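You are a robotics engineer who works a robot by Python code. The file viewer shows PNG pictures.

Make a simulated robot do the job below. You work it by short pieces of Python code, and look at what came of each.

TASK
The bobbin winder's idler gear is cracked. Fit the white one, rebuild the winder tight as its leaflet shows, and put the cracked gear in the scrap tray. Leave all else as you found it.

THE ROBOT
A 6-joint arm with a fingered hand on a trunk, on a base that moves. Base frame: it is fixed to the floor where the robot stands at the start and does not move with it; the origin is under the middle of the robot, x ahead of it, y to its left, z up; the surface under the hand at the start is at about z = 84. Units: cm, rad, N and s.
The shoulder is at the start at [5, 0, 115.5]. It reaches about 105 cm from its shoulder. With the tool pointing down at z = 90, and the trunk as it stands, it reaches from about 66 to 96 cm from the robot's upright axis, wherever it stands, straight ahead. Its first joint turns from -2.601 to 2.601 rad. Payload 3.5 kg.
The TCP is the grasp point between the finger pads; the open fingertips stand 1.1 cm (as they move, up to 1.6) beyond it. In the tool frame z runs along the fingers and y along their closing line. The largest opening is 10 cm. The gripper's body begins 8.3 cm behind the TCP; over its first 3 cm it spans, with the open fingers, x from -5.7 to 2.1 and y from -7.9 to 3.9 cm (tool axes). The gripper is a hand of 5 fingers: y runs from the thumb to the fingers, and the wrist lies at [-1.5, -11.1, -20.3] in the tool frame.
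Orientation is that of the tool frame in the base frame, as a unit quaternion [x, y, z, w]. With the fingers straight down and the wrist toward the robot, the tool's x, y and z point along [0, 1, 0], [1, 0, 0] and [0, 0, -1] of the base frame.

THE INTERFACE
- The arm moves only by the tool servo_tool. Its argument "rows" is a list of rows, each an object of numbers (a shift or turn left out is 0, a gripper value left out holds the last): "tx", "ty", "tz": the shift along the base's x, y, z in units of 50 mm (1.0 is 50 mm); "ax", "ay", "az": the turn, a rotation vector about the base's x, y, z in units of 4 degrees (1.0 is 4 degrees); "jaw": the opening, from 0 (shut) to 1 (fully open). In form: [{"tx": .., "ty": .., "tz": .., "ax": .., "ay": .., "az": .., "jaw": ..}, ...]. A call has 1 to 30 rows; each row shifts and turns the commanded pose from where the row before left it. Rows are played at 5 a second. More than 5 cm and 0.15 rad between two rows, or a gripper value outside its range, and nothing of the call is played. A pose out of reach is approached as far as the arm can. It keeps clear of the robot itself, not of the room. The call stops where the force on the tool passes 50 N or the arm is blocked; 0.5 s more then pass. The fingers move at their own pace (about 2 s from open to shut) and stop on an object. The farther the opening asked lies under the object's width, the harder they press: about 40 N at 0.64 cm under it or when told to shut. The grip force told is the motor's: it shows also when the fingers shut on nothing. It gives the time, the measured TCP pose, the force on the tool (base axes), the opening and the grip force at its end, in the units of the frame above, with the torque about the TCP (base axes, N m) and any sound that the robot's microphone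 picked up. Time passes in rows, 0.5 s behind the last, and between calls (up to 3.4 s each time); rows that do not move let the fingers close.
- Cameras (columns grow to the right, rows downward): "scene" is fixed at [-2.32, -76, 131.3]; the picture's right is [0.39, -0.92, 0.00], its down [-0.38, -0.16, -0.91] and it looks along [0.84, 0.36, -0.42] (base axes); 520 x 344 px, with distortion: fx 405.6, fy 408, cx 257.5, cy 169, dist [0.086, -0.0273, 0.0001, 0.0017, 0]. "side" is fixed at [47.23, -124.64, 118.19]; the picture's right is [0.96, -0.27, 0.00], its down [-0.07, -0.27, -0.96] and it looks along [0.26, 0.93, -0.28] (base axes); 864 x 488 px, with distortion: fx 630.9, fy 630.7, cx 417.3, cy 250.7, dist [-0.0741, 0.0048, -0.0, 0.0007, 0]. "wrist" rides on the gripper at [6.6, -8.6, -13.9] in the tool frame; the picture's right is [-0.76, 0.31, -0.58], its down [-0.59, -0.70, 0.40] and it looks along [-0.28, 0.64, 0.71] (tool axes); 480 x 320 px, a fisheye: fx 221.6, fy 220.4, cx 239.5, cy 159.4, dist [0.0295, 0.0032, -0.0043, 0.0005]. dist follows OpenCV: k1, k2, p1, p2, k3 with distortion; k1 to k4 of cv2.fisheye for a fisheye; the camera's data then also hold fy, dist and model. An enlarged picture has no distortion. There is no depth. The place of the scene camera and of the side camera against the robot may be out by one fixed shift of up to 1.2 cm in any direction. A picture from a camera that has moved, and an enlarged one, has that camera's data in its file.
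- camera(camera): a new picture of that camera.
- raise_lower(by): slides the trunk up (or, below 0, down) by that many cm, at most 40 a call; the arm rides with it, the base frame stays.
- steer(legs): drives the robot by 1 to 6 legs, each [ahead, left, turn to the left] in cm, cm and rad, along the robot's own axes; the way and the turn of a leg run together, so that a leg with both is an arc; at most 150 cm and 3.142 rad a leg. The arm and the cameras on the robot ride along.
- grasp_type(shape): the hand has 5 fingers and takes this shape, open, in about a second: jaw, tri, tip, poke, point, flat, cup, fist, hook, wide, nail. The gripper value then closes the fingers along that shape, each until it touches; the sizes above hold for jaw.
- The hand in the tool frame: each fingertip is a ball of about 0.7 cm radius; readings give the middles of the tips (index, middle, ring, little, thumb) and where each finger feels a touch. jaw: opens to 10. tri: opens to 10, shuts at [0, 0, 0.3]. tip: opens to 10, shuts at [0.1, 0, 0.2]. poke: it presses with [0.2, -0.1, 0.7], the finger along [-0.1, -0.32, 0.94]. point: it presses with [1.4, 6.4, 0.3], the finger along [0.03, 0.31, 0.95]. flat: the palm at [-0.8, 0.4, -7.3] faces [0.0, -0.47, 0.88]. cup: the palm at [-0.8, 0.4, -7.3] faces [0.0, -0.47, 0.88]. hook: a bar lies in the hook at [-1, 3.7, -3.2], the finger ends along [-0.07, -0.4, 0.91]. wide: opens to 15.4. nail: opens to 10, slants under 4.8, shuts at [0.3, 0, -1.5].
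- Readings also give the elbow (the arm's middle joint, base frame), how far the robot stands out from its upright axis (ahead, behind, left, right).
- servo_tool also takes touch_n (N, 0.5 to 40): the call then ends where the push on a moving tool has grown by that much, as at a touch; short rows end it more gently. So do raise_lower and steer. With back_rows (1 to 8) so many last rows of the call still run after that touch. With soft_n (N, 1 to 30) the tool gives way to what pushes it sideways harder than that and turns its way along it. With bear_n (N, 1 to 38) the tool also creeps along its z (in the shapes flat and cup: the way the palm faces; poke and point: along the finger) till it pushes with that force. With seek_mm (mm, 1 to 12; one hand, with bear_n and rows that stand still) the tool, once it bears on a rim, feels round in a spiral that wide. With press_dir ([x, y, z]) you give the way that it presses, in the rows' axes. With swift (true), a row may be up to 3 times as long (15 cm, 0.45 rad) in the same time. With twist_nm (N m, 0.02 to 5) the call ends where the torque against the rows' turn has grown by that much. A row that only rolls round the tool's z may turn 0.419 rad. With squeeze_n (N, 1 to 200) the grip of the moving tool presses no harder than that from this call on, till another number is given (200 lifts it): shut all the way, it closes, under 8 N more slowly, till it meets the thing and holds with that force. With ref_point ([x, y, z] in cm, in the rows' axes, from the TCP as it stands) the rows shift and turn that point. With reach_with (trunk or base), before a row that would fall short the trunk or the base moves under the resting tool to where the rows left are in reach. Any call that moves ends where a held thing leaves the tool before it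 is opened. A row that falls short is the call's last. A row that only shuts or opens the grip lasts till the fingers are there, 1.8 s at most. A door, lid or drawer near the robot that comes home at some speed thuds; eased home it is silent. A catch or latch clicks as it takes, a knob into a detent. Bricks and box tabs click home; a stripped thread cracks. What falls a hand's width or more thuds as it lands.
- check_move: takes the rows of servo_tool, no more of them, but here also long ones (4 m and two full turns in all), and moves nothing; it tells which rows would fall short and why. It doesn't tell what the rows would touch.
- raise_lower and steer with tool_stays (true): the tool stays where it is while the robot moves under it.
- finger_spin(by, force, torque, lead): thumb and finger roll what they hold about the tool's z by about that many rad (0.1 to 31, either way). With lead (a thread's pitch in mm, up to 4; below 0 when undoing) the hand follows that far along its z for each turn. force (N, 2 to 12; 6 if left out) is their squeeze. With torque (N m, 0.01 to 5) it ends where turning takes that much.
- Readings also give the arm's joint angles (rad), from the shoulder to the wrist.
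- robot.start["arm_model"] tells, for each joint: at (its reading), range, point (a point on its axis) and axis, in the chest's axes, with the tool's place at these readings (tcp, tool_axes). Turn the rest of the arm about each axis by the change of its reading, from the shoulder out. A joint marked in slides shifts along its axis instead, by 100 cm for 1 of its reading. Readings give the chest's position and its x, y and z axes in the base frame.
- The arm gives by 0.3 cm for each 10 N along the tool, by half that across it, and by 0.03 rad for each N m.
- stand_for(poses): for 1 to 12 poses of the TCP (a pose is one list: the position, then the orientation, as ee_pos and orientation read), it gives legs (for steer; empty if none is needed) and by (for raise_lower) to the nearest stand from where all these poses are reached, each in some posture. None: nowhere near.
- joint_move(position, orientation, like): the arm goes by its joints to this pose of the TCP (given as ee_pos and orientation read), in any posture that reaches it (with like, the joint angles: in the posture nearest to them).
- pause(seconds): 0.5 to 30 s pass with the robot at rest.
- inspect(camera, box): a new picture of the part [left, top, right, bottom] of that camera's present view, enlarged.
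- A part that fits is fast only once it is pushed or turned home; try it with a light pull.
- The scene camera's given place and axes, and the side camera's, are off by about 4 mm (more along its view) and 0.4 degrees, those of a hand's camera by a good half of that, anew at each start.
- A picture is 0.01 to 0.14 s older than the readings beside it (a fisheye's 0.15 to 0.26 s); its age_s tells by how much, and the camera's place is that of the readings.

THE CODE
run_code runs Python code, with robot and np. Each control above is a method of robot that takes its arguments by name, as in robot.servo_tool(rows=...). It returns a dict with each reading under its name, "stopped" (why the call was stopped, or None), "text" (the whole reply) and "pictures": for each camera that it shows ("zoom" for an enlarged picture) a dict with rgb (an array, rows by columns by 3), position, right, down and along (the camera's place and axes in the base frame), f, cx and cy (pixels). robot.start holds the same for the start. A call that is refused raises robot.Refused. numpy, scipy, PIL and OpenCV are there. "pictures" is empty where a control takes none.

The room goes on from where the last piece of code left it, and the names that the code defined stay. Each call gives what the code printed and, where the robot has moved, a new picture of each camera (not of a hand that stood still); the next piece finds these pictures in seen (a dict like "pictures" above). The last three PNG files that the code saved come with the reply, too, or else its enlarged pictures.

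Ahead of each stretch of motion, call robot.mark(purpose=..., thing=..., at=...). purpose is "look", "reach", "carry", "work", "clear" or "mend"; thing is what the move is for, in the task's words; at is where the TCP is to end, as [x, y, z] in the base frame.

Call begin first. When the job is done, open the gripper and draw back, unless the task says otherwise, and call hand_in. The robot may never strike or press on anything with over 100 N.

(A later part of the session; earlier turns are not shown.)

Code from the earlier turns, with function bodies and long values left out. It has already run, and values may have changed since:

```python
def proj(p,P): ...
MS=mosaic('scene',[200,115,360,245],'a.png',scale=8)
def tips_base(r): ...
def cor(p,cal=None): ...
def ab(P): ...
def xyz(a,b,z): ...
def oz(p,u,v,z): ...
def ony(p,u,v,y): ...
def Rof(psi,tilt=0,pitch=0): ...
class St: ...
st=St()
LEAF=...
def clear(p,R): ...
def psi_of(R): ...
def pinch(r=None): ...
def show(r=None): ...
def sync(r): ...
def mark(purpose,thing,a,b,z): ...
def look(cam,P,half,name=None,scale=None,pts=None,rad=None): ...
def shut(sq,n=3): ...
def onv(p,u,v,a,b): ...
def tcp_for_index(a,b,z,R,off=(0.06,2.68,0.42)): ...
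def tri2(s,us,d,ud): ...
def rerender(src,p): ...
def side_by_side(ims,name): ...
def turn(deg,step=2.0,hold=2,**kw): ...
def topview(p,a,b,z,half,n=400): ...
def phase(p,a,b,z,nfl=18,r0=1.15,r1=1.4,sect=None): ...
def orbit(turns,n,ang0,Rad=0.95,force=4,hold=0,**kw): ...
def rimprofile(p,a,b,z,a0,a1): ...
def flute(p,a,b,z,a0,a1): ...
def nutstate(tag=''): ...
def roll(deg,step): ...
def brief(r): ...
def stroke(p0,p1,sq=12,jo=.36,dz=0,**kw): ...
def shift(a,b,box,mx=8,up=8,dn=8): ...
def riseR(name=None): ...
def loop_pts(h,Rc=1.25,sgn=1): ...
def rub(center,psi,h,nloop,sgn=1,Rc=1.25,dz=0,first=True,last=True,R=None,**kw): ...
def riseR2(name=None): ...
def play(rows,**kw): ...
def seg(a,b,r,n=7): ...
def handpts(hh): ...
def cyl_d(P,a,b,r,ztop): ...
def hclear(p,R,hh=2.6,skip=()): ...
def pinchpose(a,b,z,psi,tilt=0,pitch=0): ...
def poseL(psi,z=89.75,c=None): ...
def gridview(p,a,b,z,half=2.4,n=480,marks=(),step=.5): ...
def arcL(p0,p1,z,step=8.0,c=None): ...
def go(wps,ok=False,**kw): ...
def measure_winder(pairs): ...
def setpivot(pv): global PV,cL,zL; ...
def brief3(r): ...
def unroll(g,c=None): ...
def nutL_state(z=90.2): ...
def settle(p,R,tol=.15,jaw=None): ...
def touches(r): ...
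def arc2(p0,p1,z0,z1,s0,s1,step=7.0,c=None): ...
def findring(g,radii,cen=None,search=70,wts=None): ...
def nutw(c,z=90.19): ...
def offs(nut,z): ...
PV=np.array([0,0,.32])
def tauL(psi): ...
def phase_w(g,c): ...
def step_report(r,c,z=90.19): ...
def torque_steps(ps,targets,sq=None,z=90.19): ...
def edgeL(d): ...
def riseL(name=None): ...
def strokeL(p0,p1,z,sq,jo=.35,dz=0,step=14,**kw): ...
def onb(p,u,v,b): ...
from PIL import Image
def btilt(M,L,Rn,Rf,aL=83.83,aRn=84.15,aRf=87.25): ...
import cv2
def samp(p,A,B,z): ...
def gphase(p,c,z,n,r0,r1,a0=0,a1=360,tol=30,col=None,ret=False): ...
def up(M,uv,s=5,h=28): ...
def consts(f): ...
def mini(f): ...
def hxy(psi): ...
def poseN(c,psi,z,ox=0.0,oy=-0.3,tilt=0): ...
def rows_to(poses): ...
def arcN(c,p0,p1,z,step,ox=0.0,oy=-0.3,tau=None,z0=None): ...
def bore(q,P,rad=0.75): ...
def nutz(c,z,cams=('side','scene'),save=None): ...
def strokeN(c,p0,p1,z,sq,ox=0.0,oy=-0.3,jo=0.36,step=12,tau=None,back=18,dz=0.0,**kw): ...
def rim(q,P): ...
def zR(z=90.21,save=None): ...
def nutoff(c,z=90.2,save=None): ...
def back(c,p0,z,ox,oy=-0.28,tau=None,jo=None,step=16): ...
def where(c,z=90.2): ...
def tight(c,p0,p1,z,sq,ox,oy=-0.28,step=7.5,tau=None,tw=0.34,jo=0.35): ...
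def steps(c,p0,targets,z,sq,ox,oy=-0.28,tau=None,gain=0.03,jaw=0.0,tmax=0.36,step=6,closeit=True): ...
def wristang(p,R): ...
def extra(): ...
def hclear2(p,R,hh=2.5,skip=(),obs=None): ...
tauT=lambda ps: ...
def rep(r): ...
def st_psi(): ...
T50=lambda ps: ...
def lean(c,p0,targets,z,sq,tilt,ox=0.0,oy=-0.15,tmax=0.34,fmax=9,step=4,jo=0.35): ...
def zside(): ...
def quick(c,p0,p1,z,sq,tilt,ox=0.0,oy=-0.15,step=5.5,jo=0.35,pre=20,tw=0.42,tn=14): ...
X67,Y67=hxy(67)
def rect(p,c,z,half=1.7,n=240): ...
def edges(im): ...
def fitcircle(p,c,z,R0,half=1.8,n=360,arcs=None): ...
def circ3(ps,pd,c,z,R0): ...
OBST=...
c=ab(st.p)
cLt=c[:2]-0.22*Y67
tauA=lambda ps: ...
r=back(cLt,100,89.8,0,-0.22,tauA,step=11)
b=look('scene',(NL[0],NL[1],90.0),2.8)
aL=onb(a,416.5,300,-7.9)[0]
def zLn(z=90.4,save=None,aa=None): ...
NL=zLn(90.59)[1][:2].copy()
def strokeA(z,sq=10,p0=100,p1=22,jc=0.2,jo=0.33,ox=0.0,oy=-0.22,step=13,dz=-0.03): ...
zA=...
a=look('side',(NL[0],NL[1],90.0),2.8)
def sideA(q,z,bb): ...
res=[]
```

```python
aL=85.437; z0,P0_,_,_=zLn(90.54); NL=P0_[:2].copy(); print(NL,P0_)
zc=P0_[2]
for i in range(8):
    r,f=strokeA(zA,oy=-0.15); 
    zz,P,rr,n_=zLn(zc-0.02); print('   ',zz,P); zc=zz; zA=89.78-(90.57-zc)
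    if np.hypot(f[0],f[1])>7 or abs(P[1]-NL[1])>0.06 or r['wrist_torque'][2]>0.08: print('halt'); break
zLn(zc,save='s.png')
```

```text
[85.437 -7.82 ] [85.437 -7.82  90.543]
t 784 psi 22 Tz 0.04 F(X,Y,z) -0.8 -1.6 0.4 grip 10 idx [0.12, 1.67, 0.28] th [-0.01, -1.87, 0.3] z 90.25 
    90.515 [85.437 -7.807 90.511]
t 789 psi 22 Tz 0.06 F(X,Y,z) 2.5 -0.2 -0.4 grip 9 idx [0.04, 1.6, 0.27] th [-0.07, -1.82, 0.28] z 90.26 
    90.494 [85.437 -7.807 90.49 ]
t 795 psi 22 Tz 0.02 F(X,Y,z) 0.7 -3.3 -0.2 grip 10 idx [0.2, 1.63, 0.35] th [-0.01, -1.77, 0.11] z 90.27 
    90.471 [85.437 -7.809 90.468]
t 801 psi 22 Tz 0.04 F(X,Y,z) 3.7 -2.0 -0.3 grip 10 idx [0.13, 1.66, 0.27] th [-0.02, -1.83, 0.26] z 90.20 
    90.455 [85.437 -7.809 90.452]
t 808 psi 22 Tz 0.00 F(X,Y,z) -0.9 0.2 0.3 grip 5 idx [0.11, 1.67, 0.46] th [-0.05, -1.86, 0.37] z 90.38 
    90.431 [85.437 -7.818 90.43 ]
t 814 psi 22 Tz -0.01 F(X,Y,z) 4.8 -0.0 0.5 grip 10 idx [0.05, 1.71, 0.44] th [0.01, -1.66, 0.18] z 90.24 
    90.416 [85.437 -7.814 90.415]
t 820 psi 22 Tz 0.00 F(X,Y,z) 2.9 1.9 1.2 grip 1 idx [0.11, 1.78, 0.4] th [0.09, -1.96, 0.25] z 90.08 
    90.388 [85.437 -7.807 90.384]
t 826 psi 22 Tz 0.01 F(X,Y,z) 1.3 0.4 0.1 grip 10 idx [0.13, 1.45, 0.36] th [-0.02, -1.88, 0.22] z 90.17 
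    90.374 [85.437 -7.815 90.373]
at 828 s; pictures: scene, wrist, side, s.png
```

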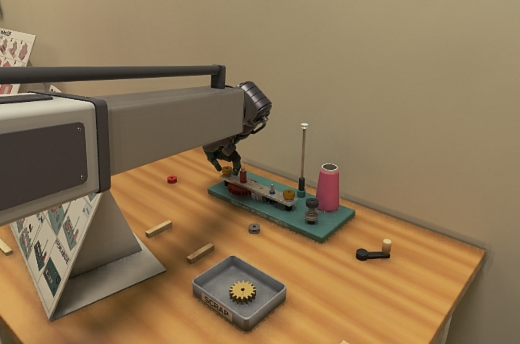

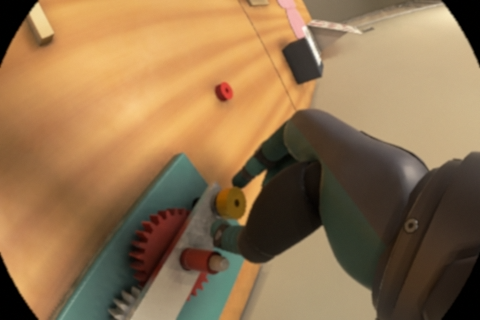

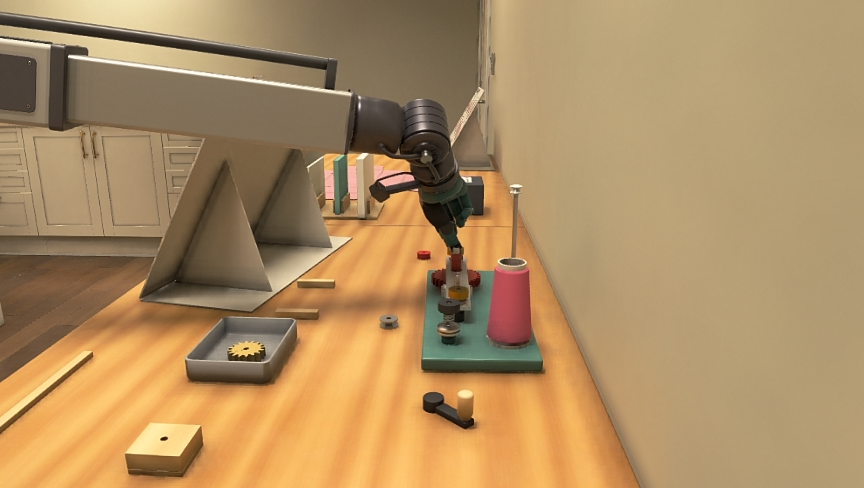

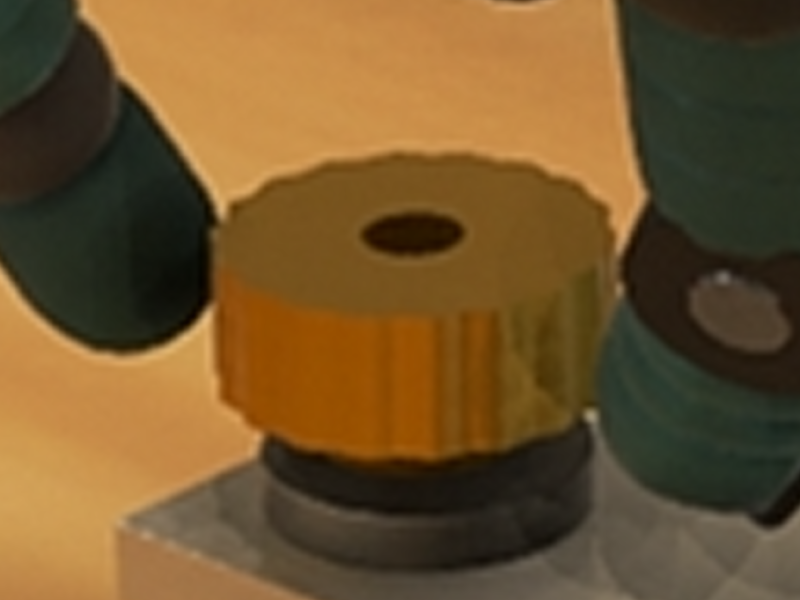

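```python
for i in range(9):
    r,f=strokeA(zA,oy=-0.15,sq=11); 
    zz,P,rr,n_=zLn(zc-0.02); print('   ',zz,P); dz_=zc-zz; zc=zz; zA=89.78-(90.57-zc)
    if np.hypot(f[0],f[1])>7 or abs(P[1]-NL[1])>0.06 or r['wrist_torque'][2]>0.085 or zc<90.232: print('halt'); break
zLn(zc,save='s.png')
print('orig left',fitcircle(MS,(85.35,-7.9),90.19,1.28))
```

```text
t 831 psi 22 Tz 0.01 F(X,Y,z) 3.3 -0.5 -2.0 grip 11 idx [0.09, 1.63, 0.33] th [0.01, -1.72, 0.16] z 89.96 
    90.356 [85.437 -7.815 90.354]
t 837 psi 22 Tz 0.02 F(X,Y,z) 5.5 0.5 0.4 grip 11 idx [0.06, 1.59, 0.35] th [0.14, -1.88, 0.18] z 90.14 
    90.332 [85.437 -7.802 90.326]
t 846 psi 22 Tz 0.01 F(X,Y,z) 1.5 -2.1 1.8 grip 5 idx [0.11, 1.64, 0.31] th [0.05, -1.85, 0.2] z 90.03 
    90.319 [85.437 -7.811 90.316]
t 851 psi 22 Tz 0.01 F(X,Y,z) -0.6 -4.5 -0.4 grip 11 idx [0.1, 1.74, 0.23] th [-0.02, -1.8, 0.23] z 90.00 
    90.292 [85.437 -7.808 90.288]
t 856 psi 22 Tz 0.04 F(X,Y,z) 0.7 -0.9 1.5 grip 2 idx [0.13, 1.69, 0.36] th [0.04, -1.84, 0.3] z 90.08 
    90.28 [85.437 -7.832 90.284]
t 862 psi 22 Tz 0.02 F(X,Y,z) 2.4 -0.3 1.2 grip 11 idx [0.03, 1.62, 0.29] th [0.13, -1.86, 0.29] z 89.88 
    90.251 [85.437 -7.811 90.248]
t 868 psi 22 Tz 0.00 F(X,Y,z) -0.8 -1.7 -1.5 grip 8 idx [0.14, 1.68, 0.44] th [0.04, -1.73, 0.09] z 89.89 
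    90.241 [85.437 -7.806 90.236]
t 874 psi 22 Tz 0.06 F(X,Y,z) 1.3 1.2 -0.1 grip 11 idx [0.01, 1.74, 0.23] th [-0.11, -1.79, 0.22] z 90.04 
    90.218 [85.437 -7.808 90.214]
halt
orig left (array([85.259, -7.838, 90.19 ]), np.float64(1.3443695496859547), 107)
at 877 s; pictures: scene, wrist, side, s.png
```

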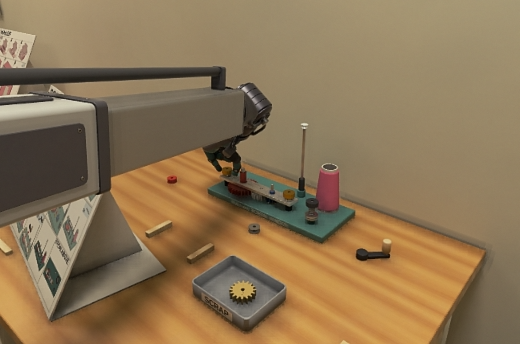

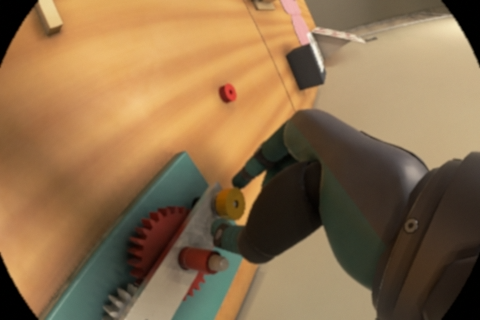

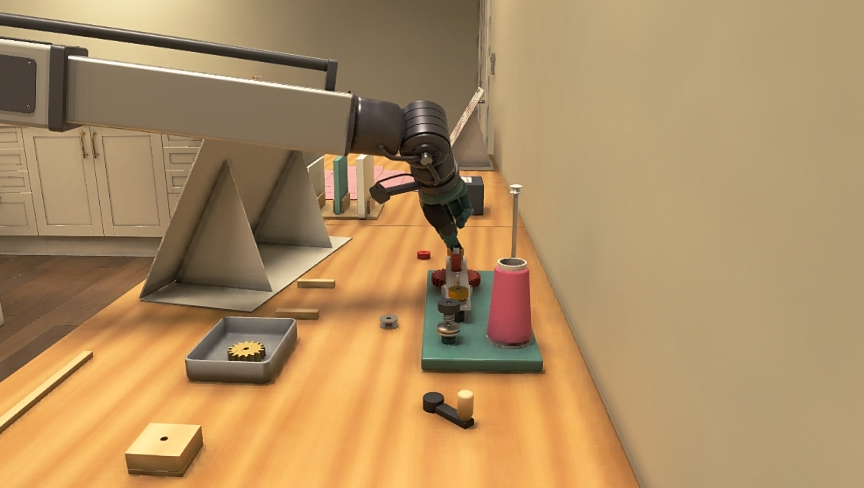

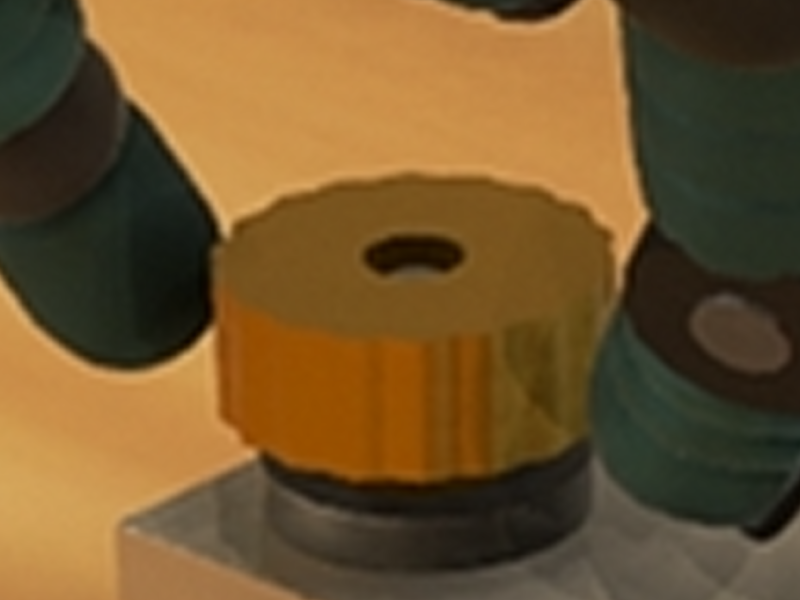

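```python
def clear_h(p,R,dz):
    old=st.r['chest position']; st.r['chest position']=list(np.array(old)+[0,0,dz])
    try: out=clear(p,R); wa=wristang(p,R)[0]
    finally: st.r['chest position']=old
    return out[0],out[1],wa
NL=np.array([85.437,-7.81]); OBST['studL']=[(*NL,0.3,90.05)]
for dz in (0,-15,-25):
    print('trunk',dz)
    for tl in (-25,-35,-45,-52):
        print('  tilt',tl,' '.join('%d:%.1f/%.0f'%((ps,)+clear_h(*poseN(NL,ps,89.65,0,-0.2,tl),dz)[:2]) for ps in (75,80,85,90,95,100,105,110)))
for hh in (2.3,1.8):
  for tl in (-35,-45,-52):
    print('hh',hh,'tilt',tl,' '.join('%d:%.2f'%(ps,hclear2(*poseN(NL,ps,89.65,0,-0.25,tl),hh=hh,skip=('studL',))[0][0]) for ps in (95,100,105,110,115,120)))
```

```text
trunk 0
  tilt -25 75:0.0/75 80:0.7/75 85:1.4/76 90:2.0/76 95:2.6/77 100:3.1/78 105:3.5/79 110:3.9/80
  tilt -35 75:0.0/72 80:0.0/73 85:0.5/73 90:1.3/74 95:2.1/74 100:2.8/75 105:3.5/76 110:4.1/77
  tilt -45 75:0.0/71 80:0.0/71 85:0.0/71 90:0.7/71 95:1.7/72 100:2.6/73 105:3.5/74 110:4.2/75
  tilt -52 75:0.0/70 80:0.0/70 85:0.0/70 90:0.2/70 95:1.4/71 100:2.4/71 105:3.4/72 110:4.4/73
trunk -15
  tilt -25 75:0.0/74 80:0.7/74 85:1.4/75 90:2.0/75 95:2.6/76 100:3.1/77 105:3.5/78 110:3.9/79
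  tilt -35 75:0.0/71 80:0.0/71 85:0.5/72 90:1.3/72 95:2.1/73 100:2.8/74 105:3.5/75 110:4.1/76
  tilt -45 75:0.0/69 80:0.0/69 85:0.0/69 90:1.1/70 95:1.9/70 100:2.7/71 105:3.6/72 110:4.3/73
  tilt -52 75:0.0/67 80:0.0/67 85:0.0/67 90:1.0/68 95:1.9/68 100:2.9/69 105:3.9/70 110:4.8/71
trunk -25
  tilt -25 75:0.4/75 80:1.1/75 85:1.8/76 90:2.4/76 95:3.0/77 100:3.5/78 105:3.9/79 110:4.3/80
  tilt -35 75:0.0/72 80:0.4/72 85:1.3/72 90:2.0/73 95:2.7/74 100:3.4/74 105:4.1/75 110:4.7/76
  tilt -45 75:0.0/69 80:0.0/69 85:0.9/70 90:1.8/70 95:2.7/71 100:3.5/71 105:4.4/72 110:5.1/73
  tilt -52 75:0.0/68 80:0.0/68 85:0.7/68 90:1.7/68 95:2.7/69 100:3.7/69 105:4.7/70 110:5.5/71
hh 2.3 tilt -35 95:0.79 100:0.64 105:0.48 110:0.28 115:0.13 120:0.08
hh 2.3 tilt -45 95:0.86 100:0.65 105:0.42 110:0.23 115:0.05 120:-0.18
hh 2.3 tilt -52 95:0.92 100:0.70 105:0.43 110:0.19 115:0.01 120:-0.23
hh 1.8 tilt -35 95:1.16 100:0.97 105:0.73 110:0.52 115:0.36 120:0.24
hh 1.8 tilt -45 95:1.23 100:0.99 105:0.77 110:0.56 115:0.21 120:-0.08
hh 1.8 tilt -52 95:1.31 100:1.04 105:0.78 110:0.49 115:0.22 120:-0.13
at 877 s; pictures: none, as the robot has not moved
```

```python
import inspect as _i
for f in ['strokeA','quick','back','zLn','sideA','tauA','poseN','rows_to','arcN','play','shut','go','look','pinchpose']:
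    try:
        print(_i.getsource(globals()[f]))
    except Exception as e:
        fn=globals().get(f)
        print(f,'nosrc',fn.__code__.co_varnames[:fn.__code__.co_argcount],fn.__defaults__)
print(st['p'],ab(st['p']),st['jaw'],cLt,zA)
```

```text
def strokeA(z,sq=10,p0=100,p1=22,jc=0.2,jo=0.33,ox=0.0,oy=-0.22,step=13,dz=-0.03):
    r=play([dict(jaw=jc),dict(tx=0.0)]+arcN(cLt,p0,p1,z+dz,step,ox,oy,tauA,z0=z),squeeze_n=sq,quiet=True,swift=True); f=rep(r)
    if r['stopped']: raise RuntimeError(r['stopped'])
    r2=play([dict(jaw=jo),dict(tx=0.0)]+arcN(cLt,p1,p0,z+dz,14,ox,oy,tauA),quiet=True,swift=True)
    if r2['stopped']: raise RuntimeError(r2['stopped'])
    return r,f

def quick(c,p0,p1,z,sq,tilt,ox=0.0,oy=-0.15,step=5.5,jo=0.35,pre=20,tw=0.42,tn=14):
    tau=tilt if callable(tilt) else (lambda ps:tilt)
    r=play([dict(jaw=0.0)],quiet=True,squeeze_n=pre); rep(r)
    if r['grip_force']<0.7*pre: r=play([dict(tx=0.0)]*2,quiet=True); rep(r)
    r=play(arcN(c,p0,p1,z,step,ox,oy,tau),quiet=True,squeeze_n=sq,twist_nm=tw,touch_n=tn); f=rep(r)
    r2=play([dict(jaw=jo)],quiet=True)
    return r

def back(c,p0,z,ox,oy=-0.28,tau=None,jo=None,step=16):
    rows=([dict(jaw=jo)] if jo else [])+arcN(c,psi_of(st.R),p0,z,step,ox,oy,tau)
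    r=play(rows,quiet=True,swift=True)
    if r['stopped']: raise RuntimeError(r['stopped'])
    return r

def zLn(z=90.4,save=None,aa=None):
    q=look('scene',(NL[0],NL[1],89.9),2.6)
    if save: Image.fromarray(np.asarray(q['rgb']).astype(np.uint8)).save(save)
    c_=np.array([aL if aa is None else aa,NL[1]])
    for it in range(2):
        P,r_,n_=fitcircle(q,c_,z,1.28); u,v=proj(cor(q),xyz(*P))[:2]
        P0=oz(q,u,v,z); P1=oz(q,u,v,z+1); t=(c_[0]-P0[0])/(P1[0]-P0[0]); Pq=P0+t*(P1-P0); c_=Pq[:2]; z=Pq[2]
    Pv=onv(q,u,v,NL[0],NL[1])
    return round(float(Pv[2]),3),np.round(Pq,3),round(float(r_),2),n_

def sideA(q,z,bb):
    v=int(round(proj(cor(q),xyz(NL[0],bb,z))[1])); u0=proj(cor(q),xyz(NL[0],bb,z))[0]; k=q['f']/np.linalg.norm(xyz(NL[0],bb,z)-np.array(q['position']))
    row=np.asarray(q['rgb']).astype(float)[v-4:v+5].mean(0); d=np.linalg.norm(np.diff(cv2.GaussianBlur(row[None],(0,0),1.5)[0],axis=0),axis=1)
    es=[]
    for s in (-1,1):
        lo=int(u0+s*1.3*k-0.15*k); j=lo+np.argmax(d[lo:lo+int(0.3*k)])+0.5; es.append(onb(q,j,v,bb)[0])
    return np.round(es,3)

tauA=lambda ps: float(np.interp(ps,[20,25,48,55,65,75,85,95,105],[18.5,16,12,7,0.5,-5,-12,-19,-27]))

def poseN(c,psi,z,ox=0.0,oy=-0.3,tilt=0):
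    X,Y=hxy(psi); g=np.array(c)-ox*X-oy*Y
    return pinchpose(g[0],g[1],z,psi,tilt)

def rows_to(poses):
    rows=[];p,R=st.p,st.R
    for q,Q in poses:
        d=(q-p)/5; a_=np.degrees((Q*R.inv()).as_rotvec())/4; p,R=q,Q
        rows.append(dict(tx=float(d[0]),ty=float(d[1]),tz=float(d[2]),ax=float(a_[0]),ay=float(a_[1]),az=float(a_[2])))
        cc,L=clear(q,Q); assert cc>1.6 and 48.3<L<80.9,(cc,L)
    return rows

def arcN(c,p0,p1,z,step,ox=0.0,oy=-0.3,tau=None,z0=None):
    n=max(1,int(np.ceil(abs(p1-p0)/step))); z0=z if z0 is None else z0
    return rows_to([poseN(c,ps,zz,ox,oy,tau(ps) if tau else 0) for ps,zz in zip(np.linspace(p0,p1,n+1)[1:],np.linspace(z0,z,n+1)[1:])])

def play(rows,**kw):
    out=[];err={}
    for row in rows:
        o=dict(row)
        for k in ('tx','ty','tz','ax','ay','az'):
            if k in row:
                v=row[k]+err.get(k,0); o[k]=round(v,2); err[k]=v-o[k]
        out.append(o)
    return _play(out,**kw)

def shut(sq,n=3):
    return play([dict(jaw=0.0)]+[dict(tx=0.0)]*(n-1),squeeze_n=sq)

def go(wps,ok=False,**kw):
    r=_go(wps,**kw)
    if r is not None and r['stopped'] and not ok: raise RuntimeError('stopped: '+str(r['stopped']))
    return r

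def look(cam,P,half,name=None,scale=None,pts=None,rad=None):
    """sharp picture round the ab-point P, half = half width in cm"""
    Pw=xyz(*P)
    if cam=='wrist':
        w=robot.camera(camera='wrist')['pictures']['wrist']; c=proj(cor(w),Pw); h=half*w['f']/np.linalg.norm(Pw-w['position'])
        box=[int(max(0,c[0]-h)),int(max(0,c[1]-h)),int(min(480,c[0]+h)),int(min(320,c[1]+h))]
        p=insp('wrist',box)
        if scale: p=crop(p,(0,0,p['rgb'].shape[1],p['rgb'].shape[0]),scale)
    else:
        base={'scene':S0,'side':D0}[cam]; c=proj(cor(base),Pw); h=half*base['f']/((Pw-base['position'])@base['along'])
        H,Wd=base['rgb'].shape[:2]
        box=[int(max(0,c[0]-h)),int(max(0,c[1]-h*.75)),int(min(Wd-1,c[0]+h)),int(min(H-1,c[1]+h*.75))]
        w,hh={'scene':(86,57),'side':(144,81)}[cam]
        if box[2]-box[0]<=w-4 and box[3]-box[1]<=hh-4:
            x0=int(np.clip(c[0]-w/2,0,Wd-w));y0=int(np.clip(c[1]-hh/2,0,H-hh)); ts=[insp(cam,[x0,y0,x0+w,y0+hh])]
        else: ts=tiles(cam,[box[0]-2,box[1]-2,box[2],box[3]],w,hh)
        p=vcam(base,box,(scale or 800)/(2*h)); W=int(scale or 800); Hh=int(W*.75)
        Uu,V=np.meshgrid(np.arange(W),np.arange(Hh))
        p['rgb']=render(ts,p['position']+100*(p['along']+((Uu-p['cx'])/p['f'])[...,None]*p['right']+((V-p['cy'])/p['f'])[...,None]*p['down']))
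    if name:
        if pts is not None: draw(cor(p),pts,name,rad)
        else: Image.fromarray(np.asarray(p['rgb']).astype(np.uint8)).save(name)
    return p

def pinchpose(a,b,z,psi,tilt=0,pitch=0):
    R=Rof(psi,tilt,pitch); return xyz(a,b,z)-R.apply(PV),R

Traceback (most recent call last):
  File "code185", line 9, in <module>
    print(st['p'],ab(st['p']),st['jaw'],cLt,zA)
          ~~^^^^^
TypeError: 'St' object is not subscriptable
at 877 s; pictures: none, as the robot has not moved
```

```python
print(st.p,ab(st.p),st.jaw,cLt,zA,PV)
print(zLn(90.2))
look('scene',(NL[0],NL[1],89.9),4,'a.png'); look('side',(NL[0],NL[1],89.9),4,'b.png'); look('wrist',(NL[0],NL[1],89.9),4,'c.png');
```

```text
[ 78.34  -34.75   89.697] [85.329 -7.981 89.697] 0.33 [85.48  -8.104] 89.42800000000001 [0.   0.   0.32]
(90.215, array([85.437, -7.811, 90.215]), 1.31, 177)
at 877 s; pictures: a.png, b.png, c.png
```

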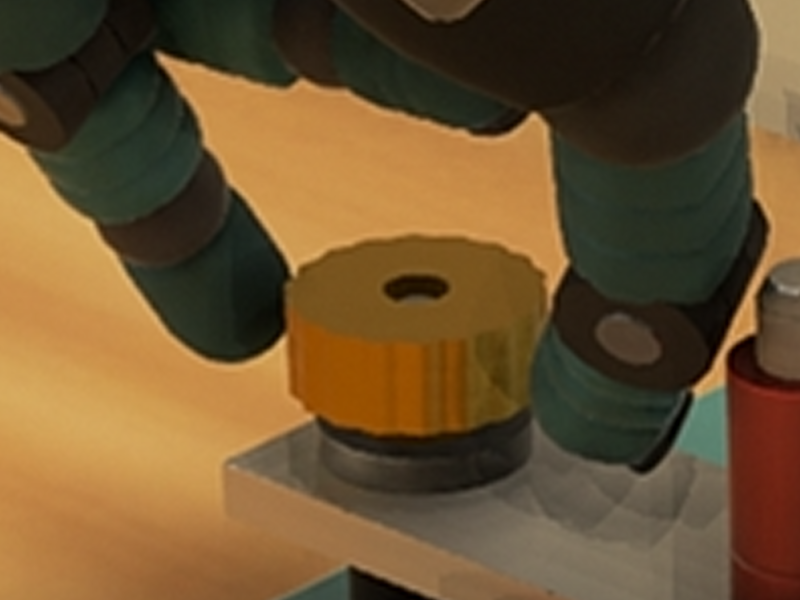

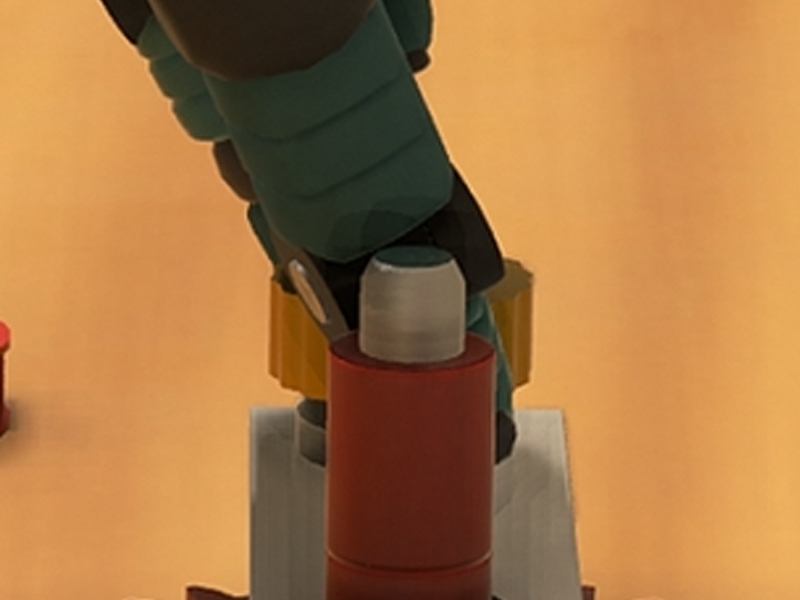

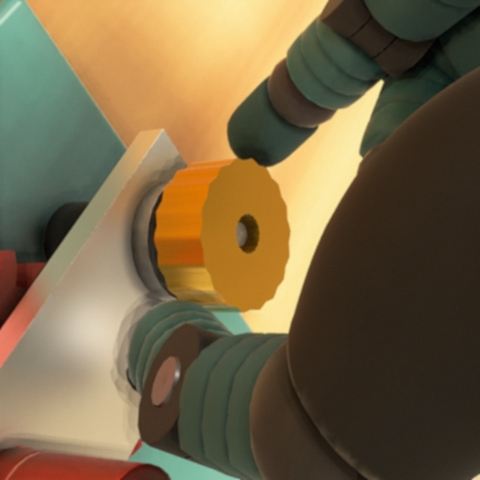

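```python
mark('work','brass thumb nut (left)',NL[0],NL[1],89.6)
r=play([dict(jaw=0.2),dict(tx=0.0)],quiet=True,squeeze_n=14); rep(r)
r=play(arcN(cLt,100,22,zA-0.03,7.5,0.0,-0.15,tauA,z0=zA),quiet=True,twist_nm=0.14,touch_n=8); rep(r)
r2=play([dict(jaw=0.33)],quiet=True); rep(r2)
print(psi_of(st.R))
look('scene',(NL[0],NL[1],89.9),4,'a.png'); look('side',(NL[0],NL[1],89.9),4,'b.png'); look('wrist',(NL[0],NL[1],89.9),4,'c.png');
```

```text
t 879 psi 100 Tz -0.04 F(X,Y,z) -0.5 -0.4 -0.0 grip 14 idx [0.12, 1.73, 0.23] th [0.12, -1.74, 0.24] z 89.82 
Traceback (most recent call last):
  File "code187", line 4, in <module>
    r=play(arcN(cLt,100,22,zA-0.03,7.5,0.0,-0.15,tauA,z0=zA),quiet=True,twist_nm=0.14,touch_n=8); rep(r)
  File "code54", line 11, in play
    return _play(out,**kw)
  File "code24", line 4, in play
    r=robot.servo_tool(rows=rows,**kw); st.r=r
Refused: row 1 steps farther than a row can; nothing moved
at 879 s; pictures: scene, wrist, side
```

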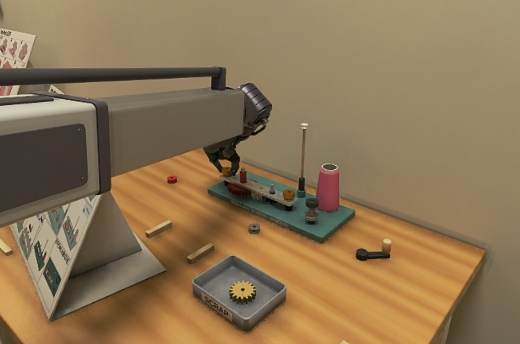

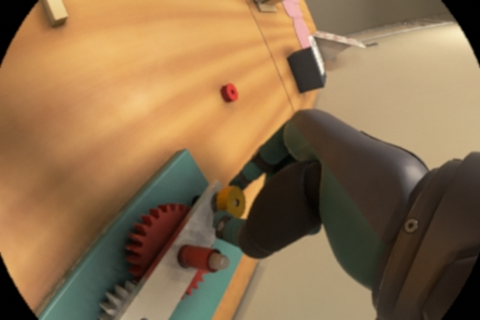

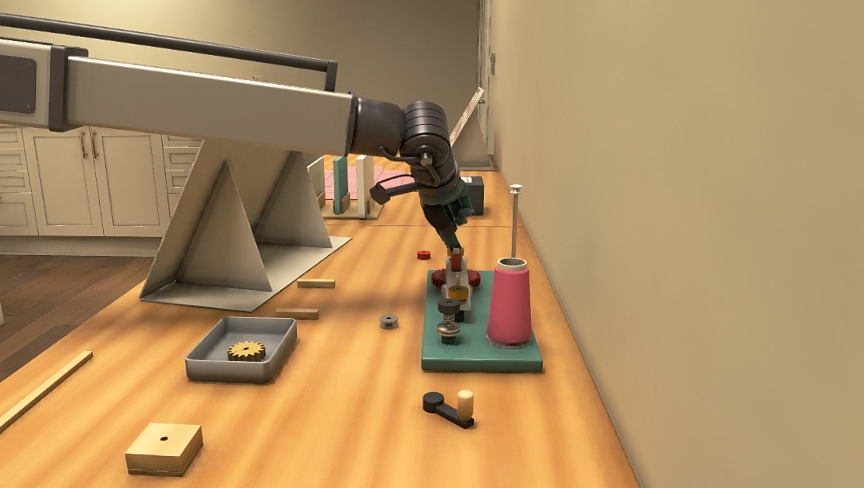

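```python
r=play(arcN(cLt,100,22,zA-0.03,6.0,0.0,-0.15,tauA,z0=zA),quiet=True,twist_nm=0.15,touch_n=8); rep(r)
r2=play([dict(jaw=0.33)],quiet=True); rep(r2)
print(psi_of(st.R))
look('scene',(NL[0],NL[1],89.9),4,'a.png'); look('side',(NL[0],NL[1],89.9),4,'b.png'); look('wrist',(NL[0],NL[1],89.9),4,'c.png');
```

```text
t 882 psi 22 Tz 0.16 F(X,Y,z) 2.2 -0.6 1.0 grip 14 idx [0.05, 1.62, 0.31] th [0.0, -1.76, 0.16] z 89.86 
t 883 psi 22 Tz 0.01 F(X,Y,z) 0.6 -0.4 -0.3 grip 0 idx [0.04, 2.24, 0.4] th [0.01, -2.39, 0.22] z 90.01 
22.00645614749907
at 883 s; pictures: scene, wrist, side, a.png, b.png, c.png
```

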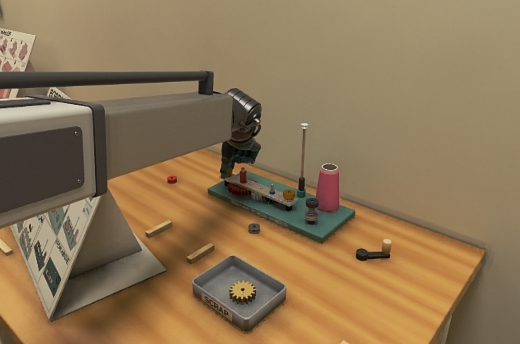

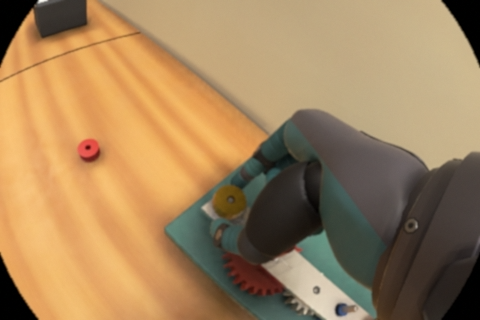

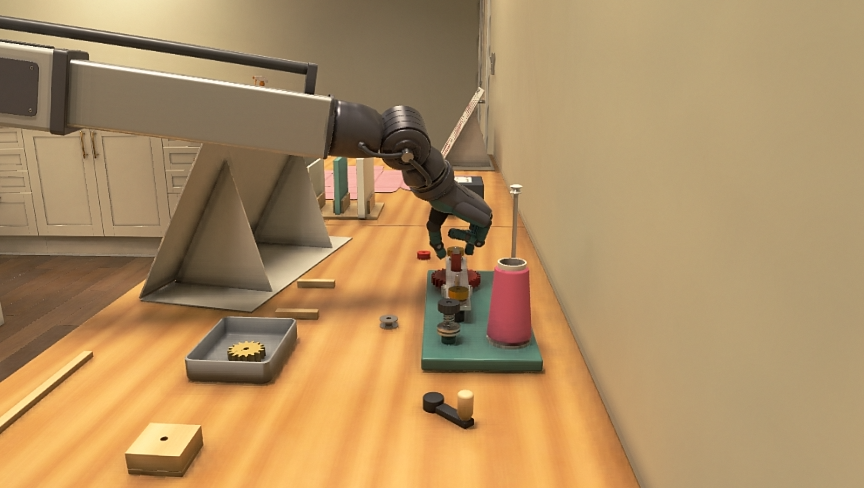

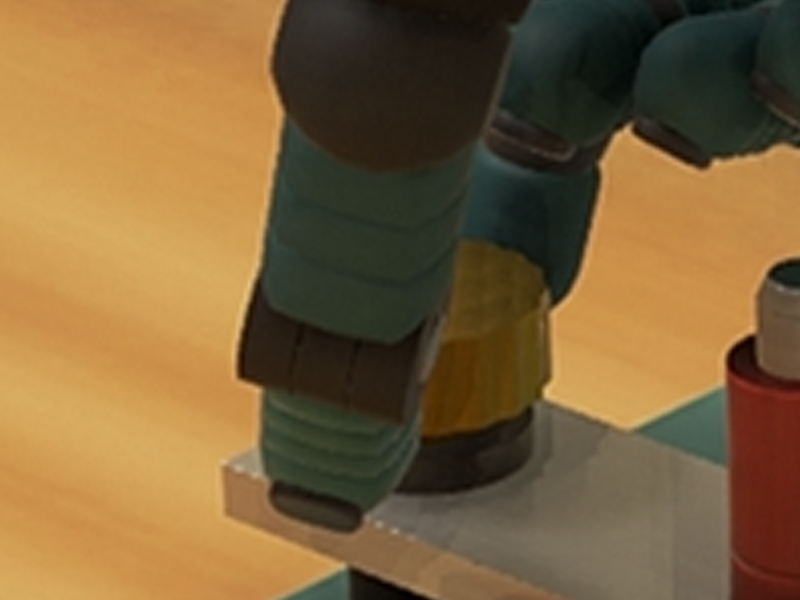

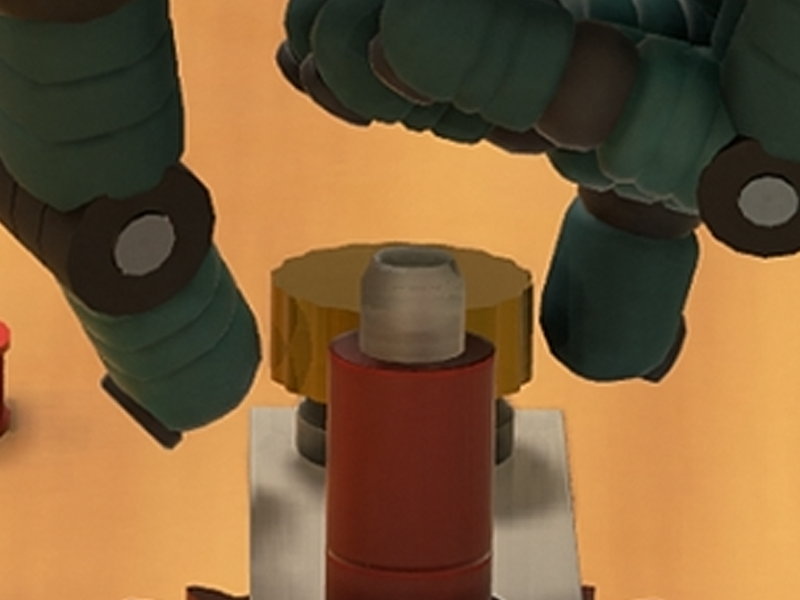

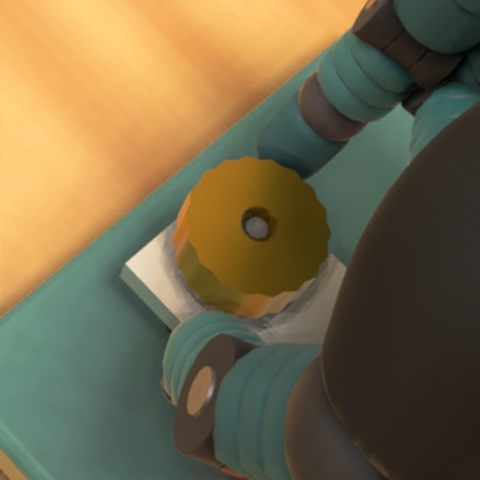

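```python
print({k:v for k,v in OBST.items() if k in ('bridge','stub')} or OBST.keys())
tauB=lambda ps: float(np.interp(ps,[20,25,48,55,65,75,85,95,100,107],[18.5,16,12,7,0.5,-7,-18,-32,-39,-46]))
for ps in (85,90,95,100,104,107):
    p,R=poseN(cLt,ps,zA+0.05,0.0,-0.15,tauB(ps)); print(ps,np.round(clear(p,R),1),hclear2(p,R,2.3,skip=('nutL','nL','nut')))
print(OBST)
```

```text
{'stub': [(np.float64(85.53), np.float64(-13.15), 0.78, 91.05), (np.float64(85.53), np.float64(-13.15), 0.46, 92.0)]}
85 [ 2.2 77.8] ((0.56, 'stub', (np.float64(0.0), np.float64(-3.2), np.float64(-1.5))), np.float64(88.6))
90 [ 2.2 76.4] ((0.48, 'stub', (np.float64(0.0), np.float64(-3.2), np.float64(-1.5))), np.float64(88.6))
95 [ 2.5 75.1] ((0.38, 'stub', (np.float64(0.0), np.float64(-3.2), np.float64(-1.5))), np.float64(88.6))
100 [ 3.  74.1] ((0.24, 'stub', (np.float64(0.0), np.float64(-3.4), np.float64(-2.2))), np.float64(88.6))
104 [ 3.5 73.8] ((0.06, 'stub', (np.float64(0.0), np.float64(-3.4), np.float64(-2.2))), np.float64(88.6))
107 [ 4.  73.7] ((-0.07, 'stub', (np.float64(0.0), np.float64(-3.4), np.float64(-2.2))), np.float64(88.6))
{'stub': [(np.float64(85.53), np.float64(-13.15), 0.78, 91.05), (np.float64(85.53), np.float64(-13.15), 0.46, 92.0)], 'spindle': [(np.float64(85.67), np.float64(-21.96), 0.32, 90.55)], 'mast': [(92.8, -25.0, 0.7, 103.6)], 'cone': [(91.9, -32.7, 2.3, 95.9)], 'tens': [(84.55, -33.42, 1.32, 91.0)], 'nutR': [(np.float64(85.733), np.float64(-26.614), 1.3, 90.2)], 'studL': [(np.float64(85.437), np.float64(-7.81), 0.3, 90.05)]}
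at 883 s; pictures: none, as the robot has not moved
```

```python
tauB=lambda ps: float(np.interp(ps,[20,25,48,55,65,75,85,95,102],[18.5,16,12,7,0.5,-7,-20,-36,-46]))
zB=zA+0.03
rows=arcN(cLt,22,102,zB,9,0.0,-0.15,tauB,z0=zA-0.03)
r=play(rows,quiet=True,swift=True); rep(r)
print(zLn(90.2))
look('scene',(NL[0],NL[1]-1,89.9),5,'a.png'); look('side',(NL[0],NL[1],89.9),4,'b.png'); look('wrist',(NL[0],NL[1]-1,89.9),5,'c.png');
```

```text
t 886 psi 102 Tz -0.01 F(X,Y,z) -0.3 -0.3 0.0 grip 0 idx [-0.01, 2.4, 0.38] th [0.01, -2.39, 0.22] z 90.00 
(90.265, array([85.437, -8.027, 90.336]), 1.2, 139)
at 886 s; pictures: scene, wrist, side, a.png, b.png, c.png
```

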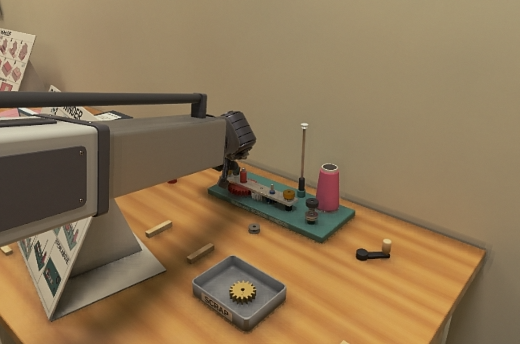

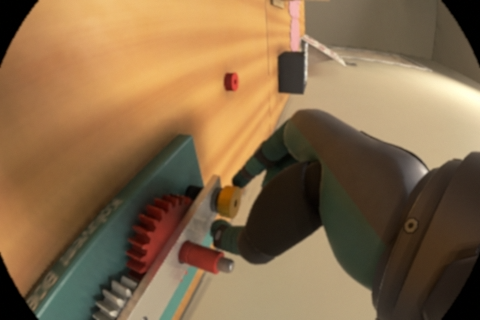

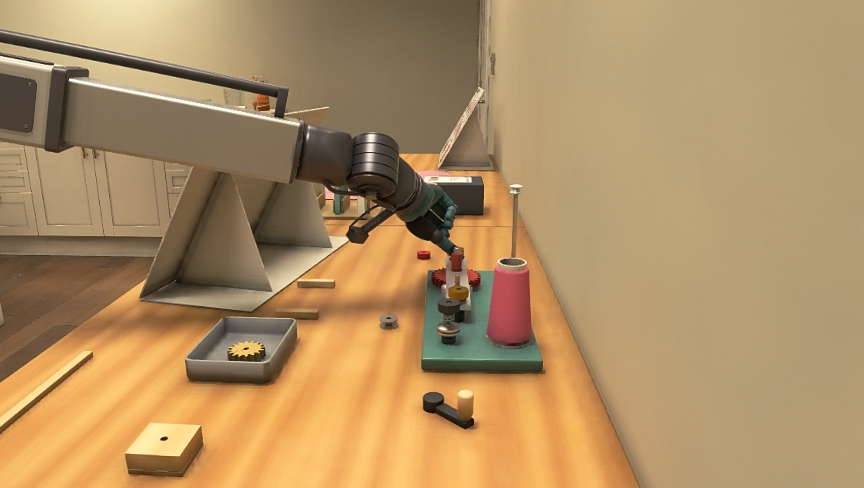

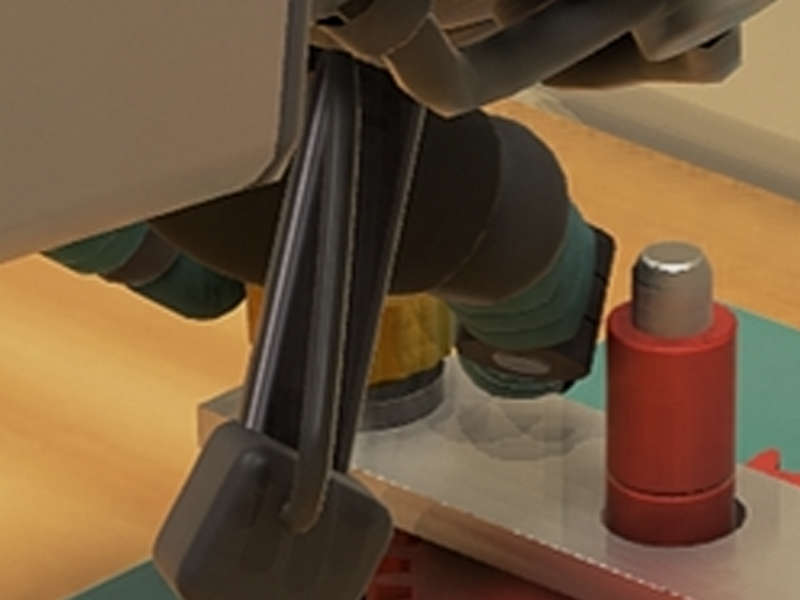

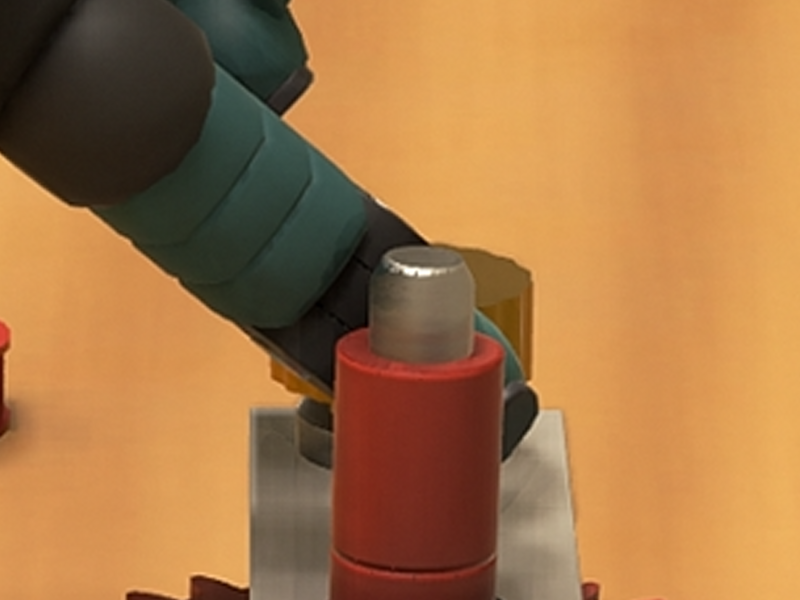

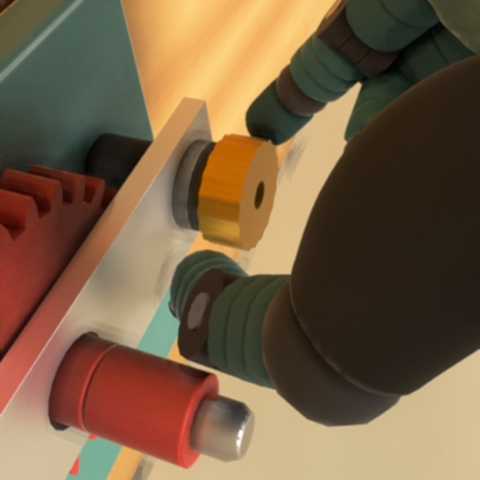

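```python
T=tips_base(st.r) if 'r' in tips_base.__code__.co_varnames[:1] else tips_base()
print(T)
```

```text
[[ 78.68  -32.471  89.73 ]
 [ 76.251 -35.872  92.964]
 [ 76.743 -36.367  94.518]
 [ 76.687 -36.234  95.811]
 [ 77.985 -37.212  89.849]]
at 886 s; pictures: none, as the robot has not moved
```

```python
print(ab(T[0]),ab(T[4]),(ab(T[0])+ab(T[4]))/2)
s=look('scene',(NL[0],NL[1]-1,89.9),5,'a.png',pts=[T[0],T[4]],rad=0.7); d=look('side',(NL[0],NL[1],89.9),4,'b.png',pts=[T[0],T[4]],rad=0.7); w=look('wrist',(NL[0],NL[1],89.9),3.5,'c.png',scale=1.6,pts=[T[0],T[4]],rad=0.7)
```

```text
[84.925 -5.712 89.73 ] [ 85.776 -10.428  89.849] [85.351 -8.07  89.789]
at 886 s; pictures: a.png, b.png, c.png
```

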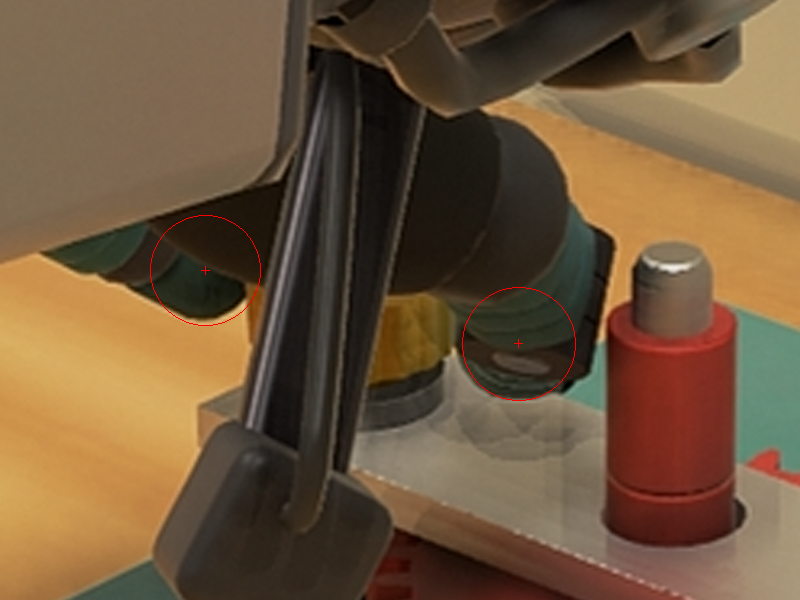

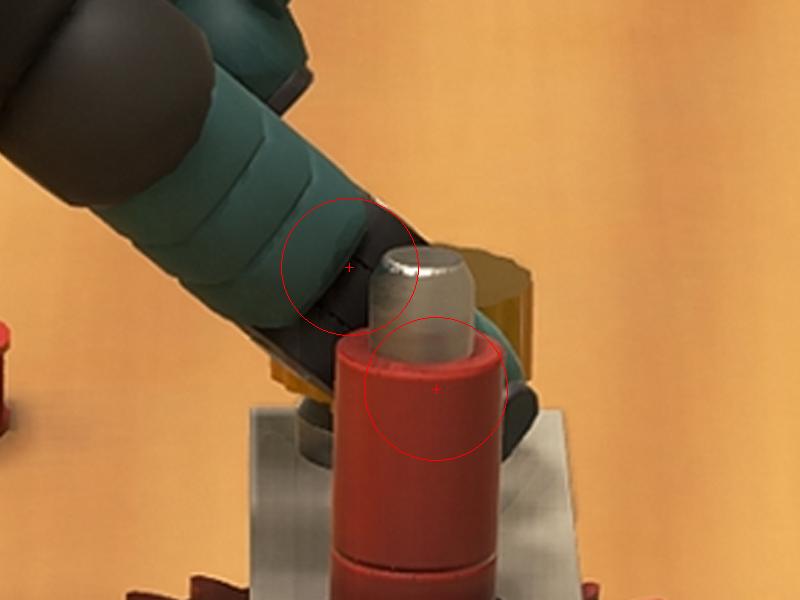

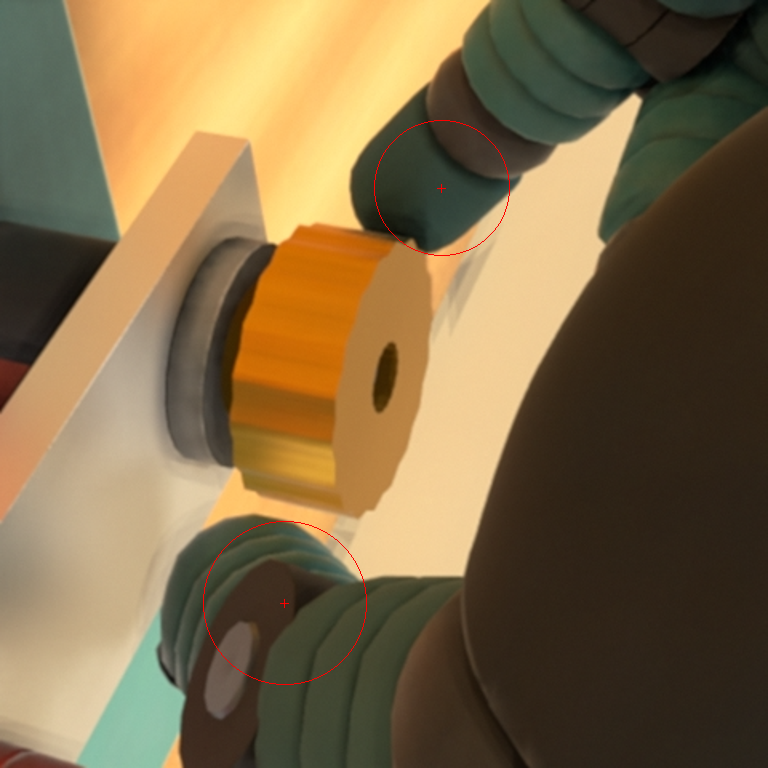

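```python
zB=zA-0.2
for ps in (102,98,95,92,89,86,83,80):
    print(ps,[round(clear(*poseN(cLt,ps,zB,0.0,-0.15,t))[0],1) for t in (-50,-46,-42,-38,-34,-30,-26,-22,-18)])
print(LEAF[:5],len(LEAF))
```

```text
102 [np.float64(3.1), np.float64(3.2), np.float64(3.2), np.float64(3.3), np.float64(3.3), np.float64(3.4), np.float64(3.5), np.float64(3.5), np.float64(3.6)]
98 [np.float64(2.3), np.float64(2.4), np.float64(2.6), np.float64(2.7), np.float64(2.8), np.float64(2.9), np.float64(3.1), np.float64(3.2), np.float64(3.3)]
95 [np.float64(1.7), np.float64(1.9), np.float64(2.0), np.float64(2.2), np.float64(2.4), np.float64(2.6), np.float64(2.7), np.float64(2.9), np.float64(3.1)]
92 [np.float64(1.0), np.float64(1.2), np.float64(1.5), np.float64(1.7), np.float64(1.9), np.float64(2.2), np.float64(2.4), np.float64(2.6), np.float64(2.8)]
89 [np.float64(0.4), np.float64(0.6), np.float64(0.9), np.float64(1.2), np.float64(1.5), np.float64(1.7), np.float64(2.0), np.float64(2.3), np.float64(2.6)]
86 [np.float64(0.0), np.float64(0.0), np.float64(0.3), np.float64(0.6), np.float64(1.0), np.float64(1.3), np.float64(1.6), np.float64(2.0), np.float64(2.3)]
83 [np.float64(0.0), np.float64(0.0), np.float64(0.0), np.float64(0.1), np.float64(0.5), np.float64(0.8), np.float64(1.2), np.float64(1.6), np.float64(2.0)]
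80 [np.float64(0.0), np.float64(0.0), np.float64(0.0), np.float64(0.0), np.float64(0.0), np.float64(0.4), np.float64(0.8), np.float64(1.2), np.float64(1.7)]
[[ 42.822 -36.441 110.55 ]
 [ 43.551 -35.169 110.55 ]
 [ 44.28  -33.898 110.55 ]
 [ 45.01  -32.626 110.55 ]
 [ 45.739 -31.354 110.55 ]] 50
at 886 s; pictures: none, as the robot has not moved
```

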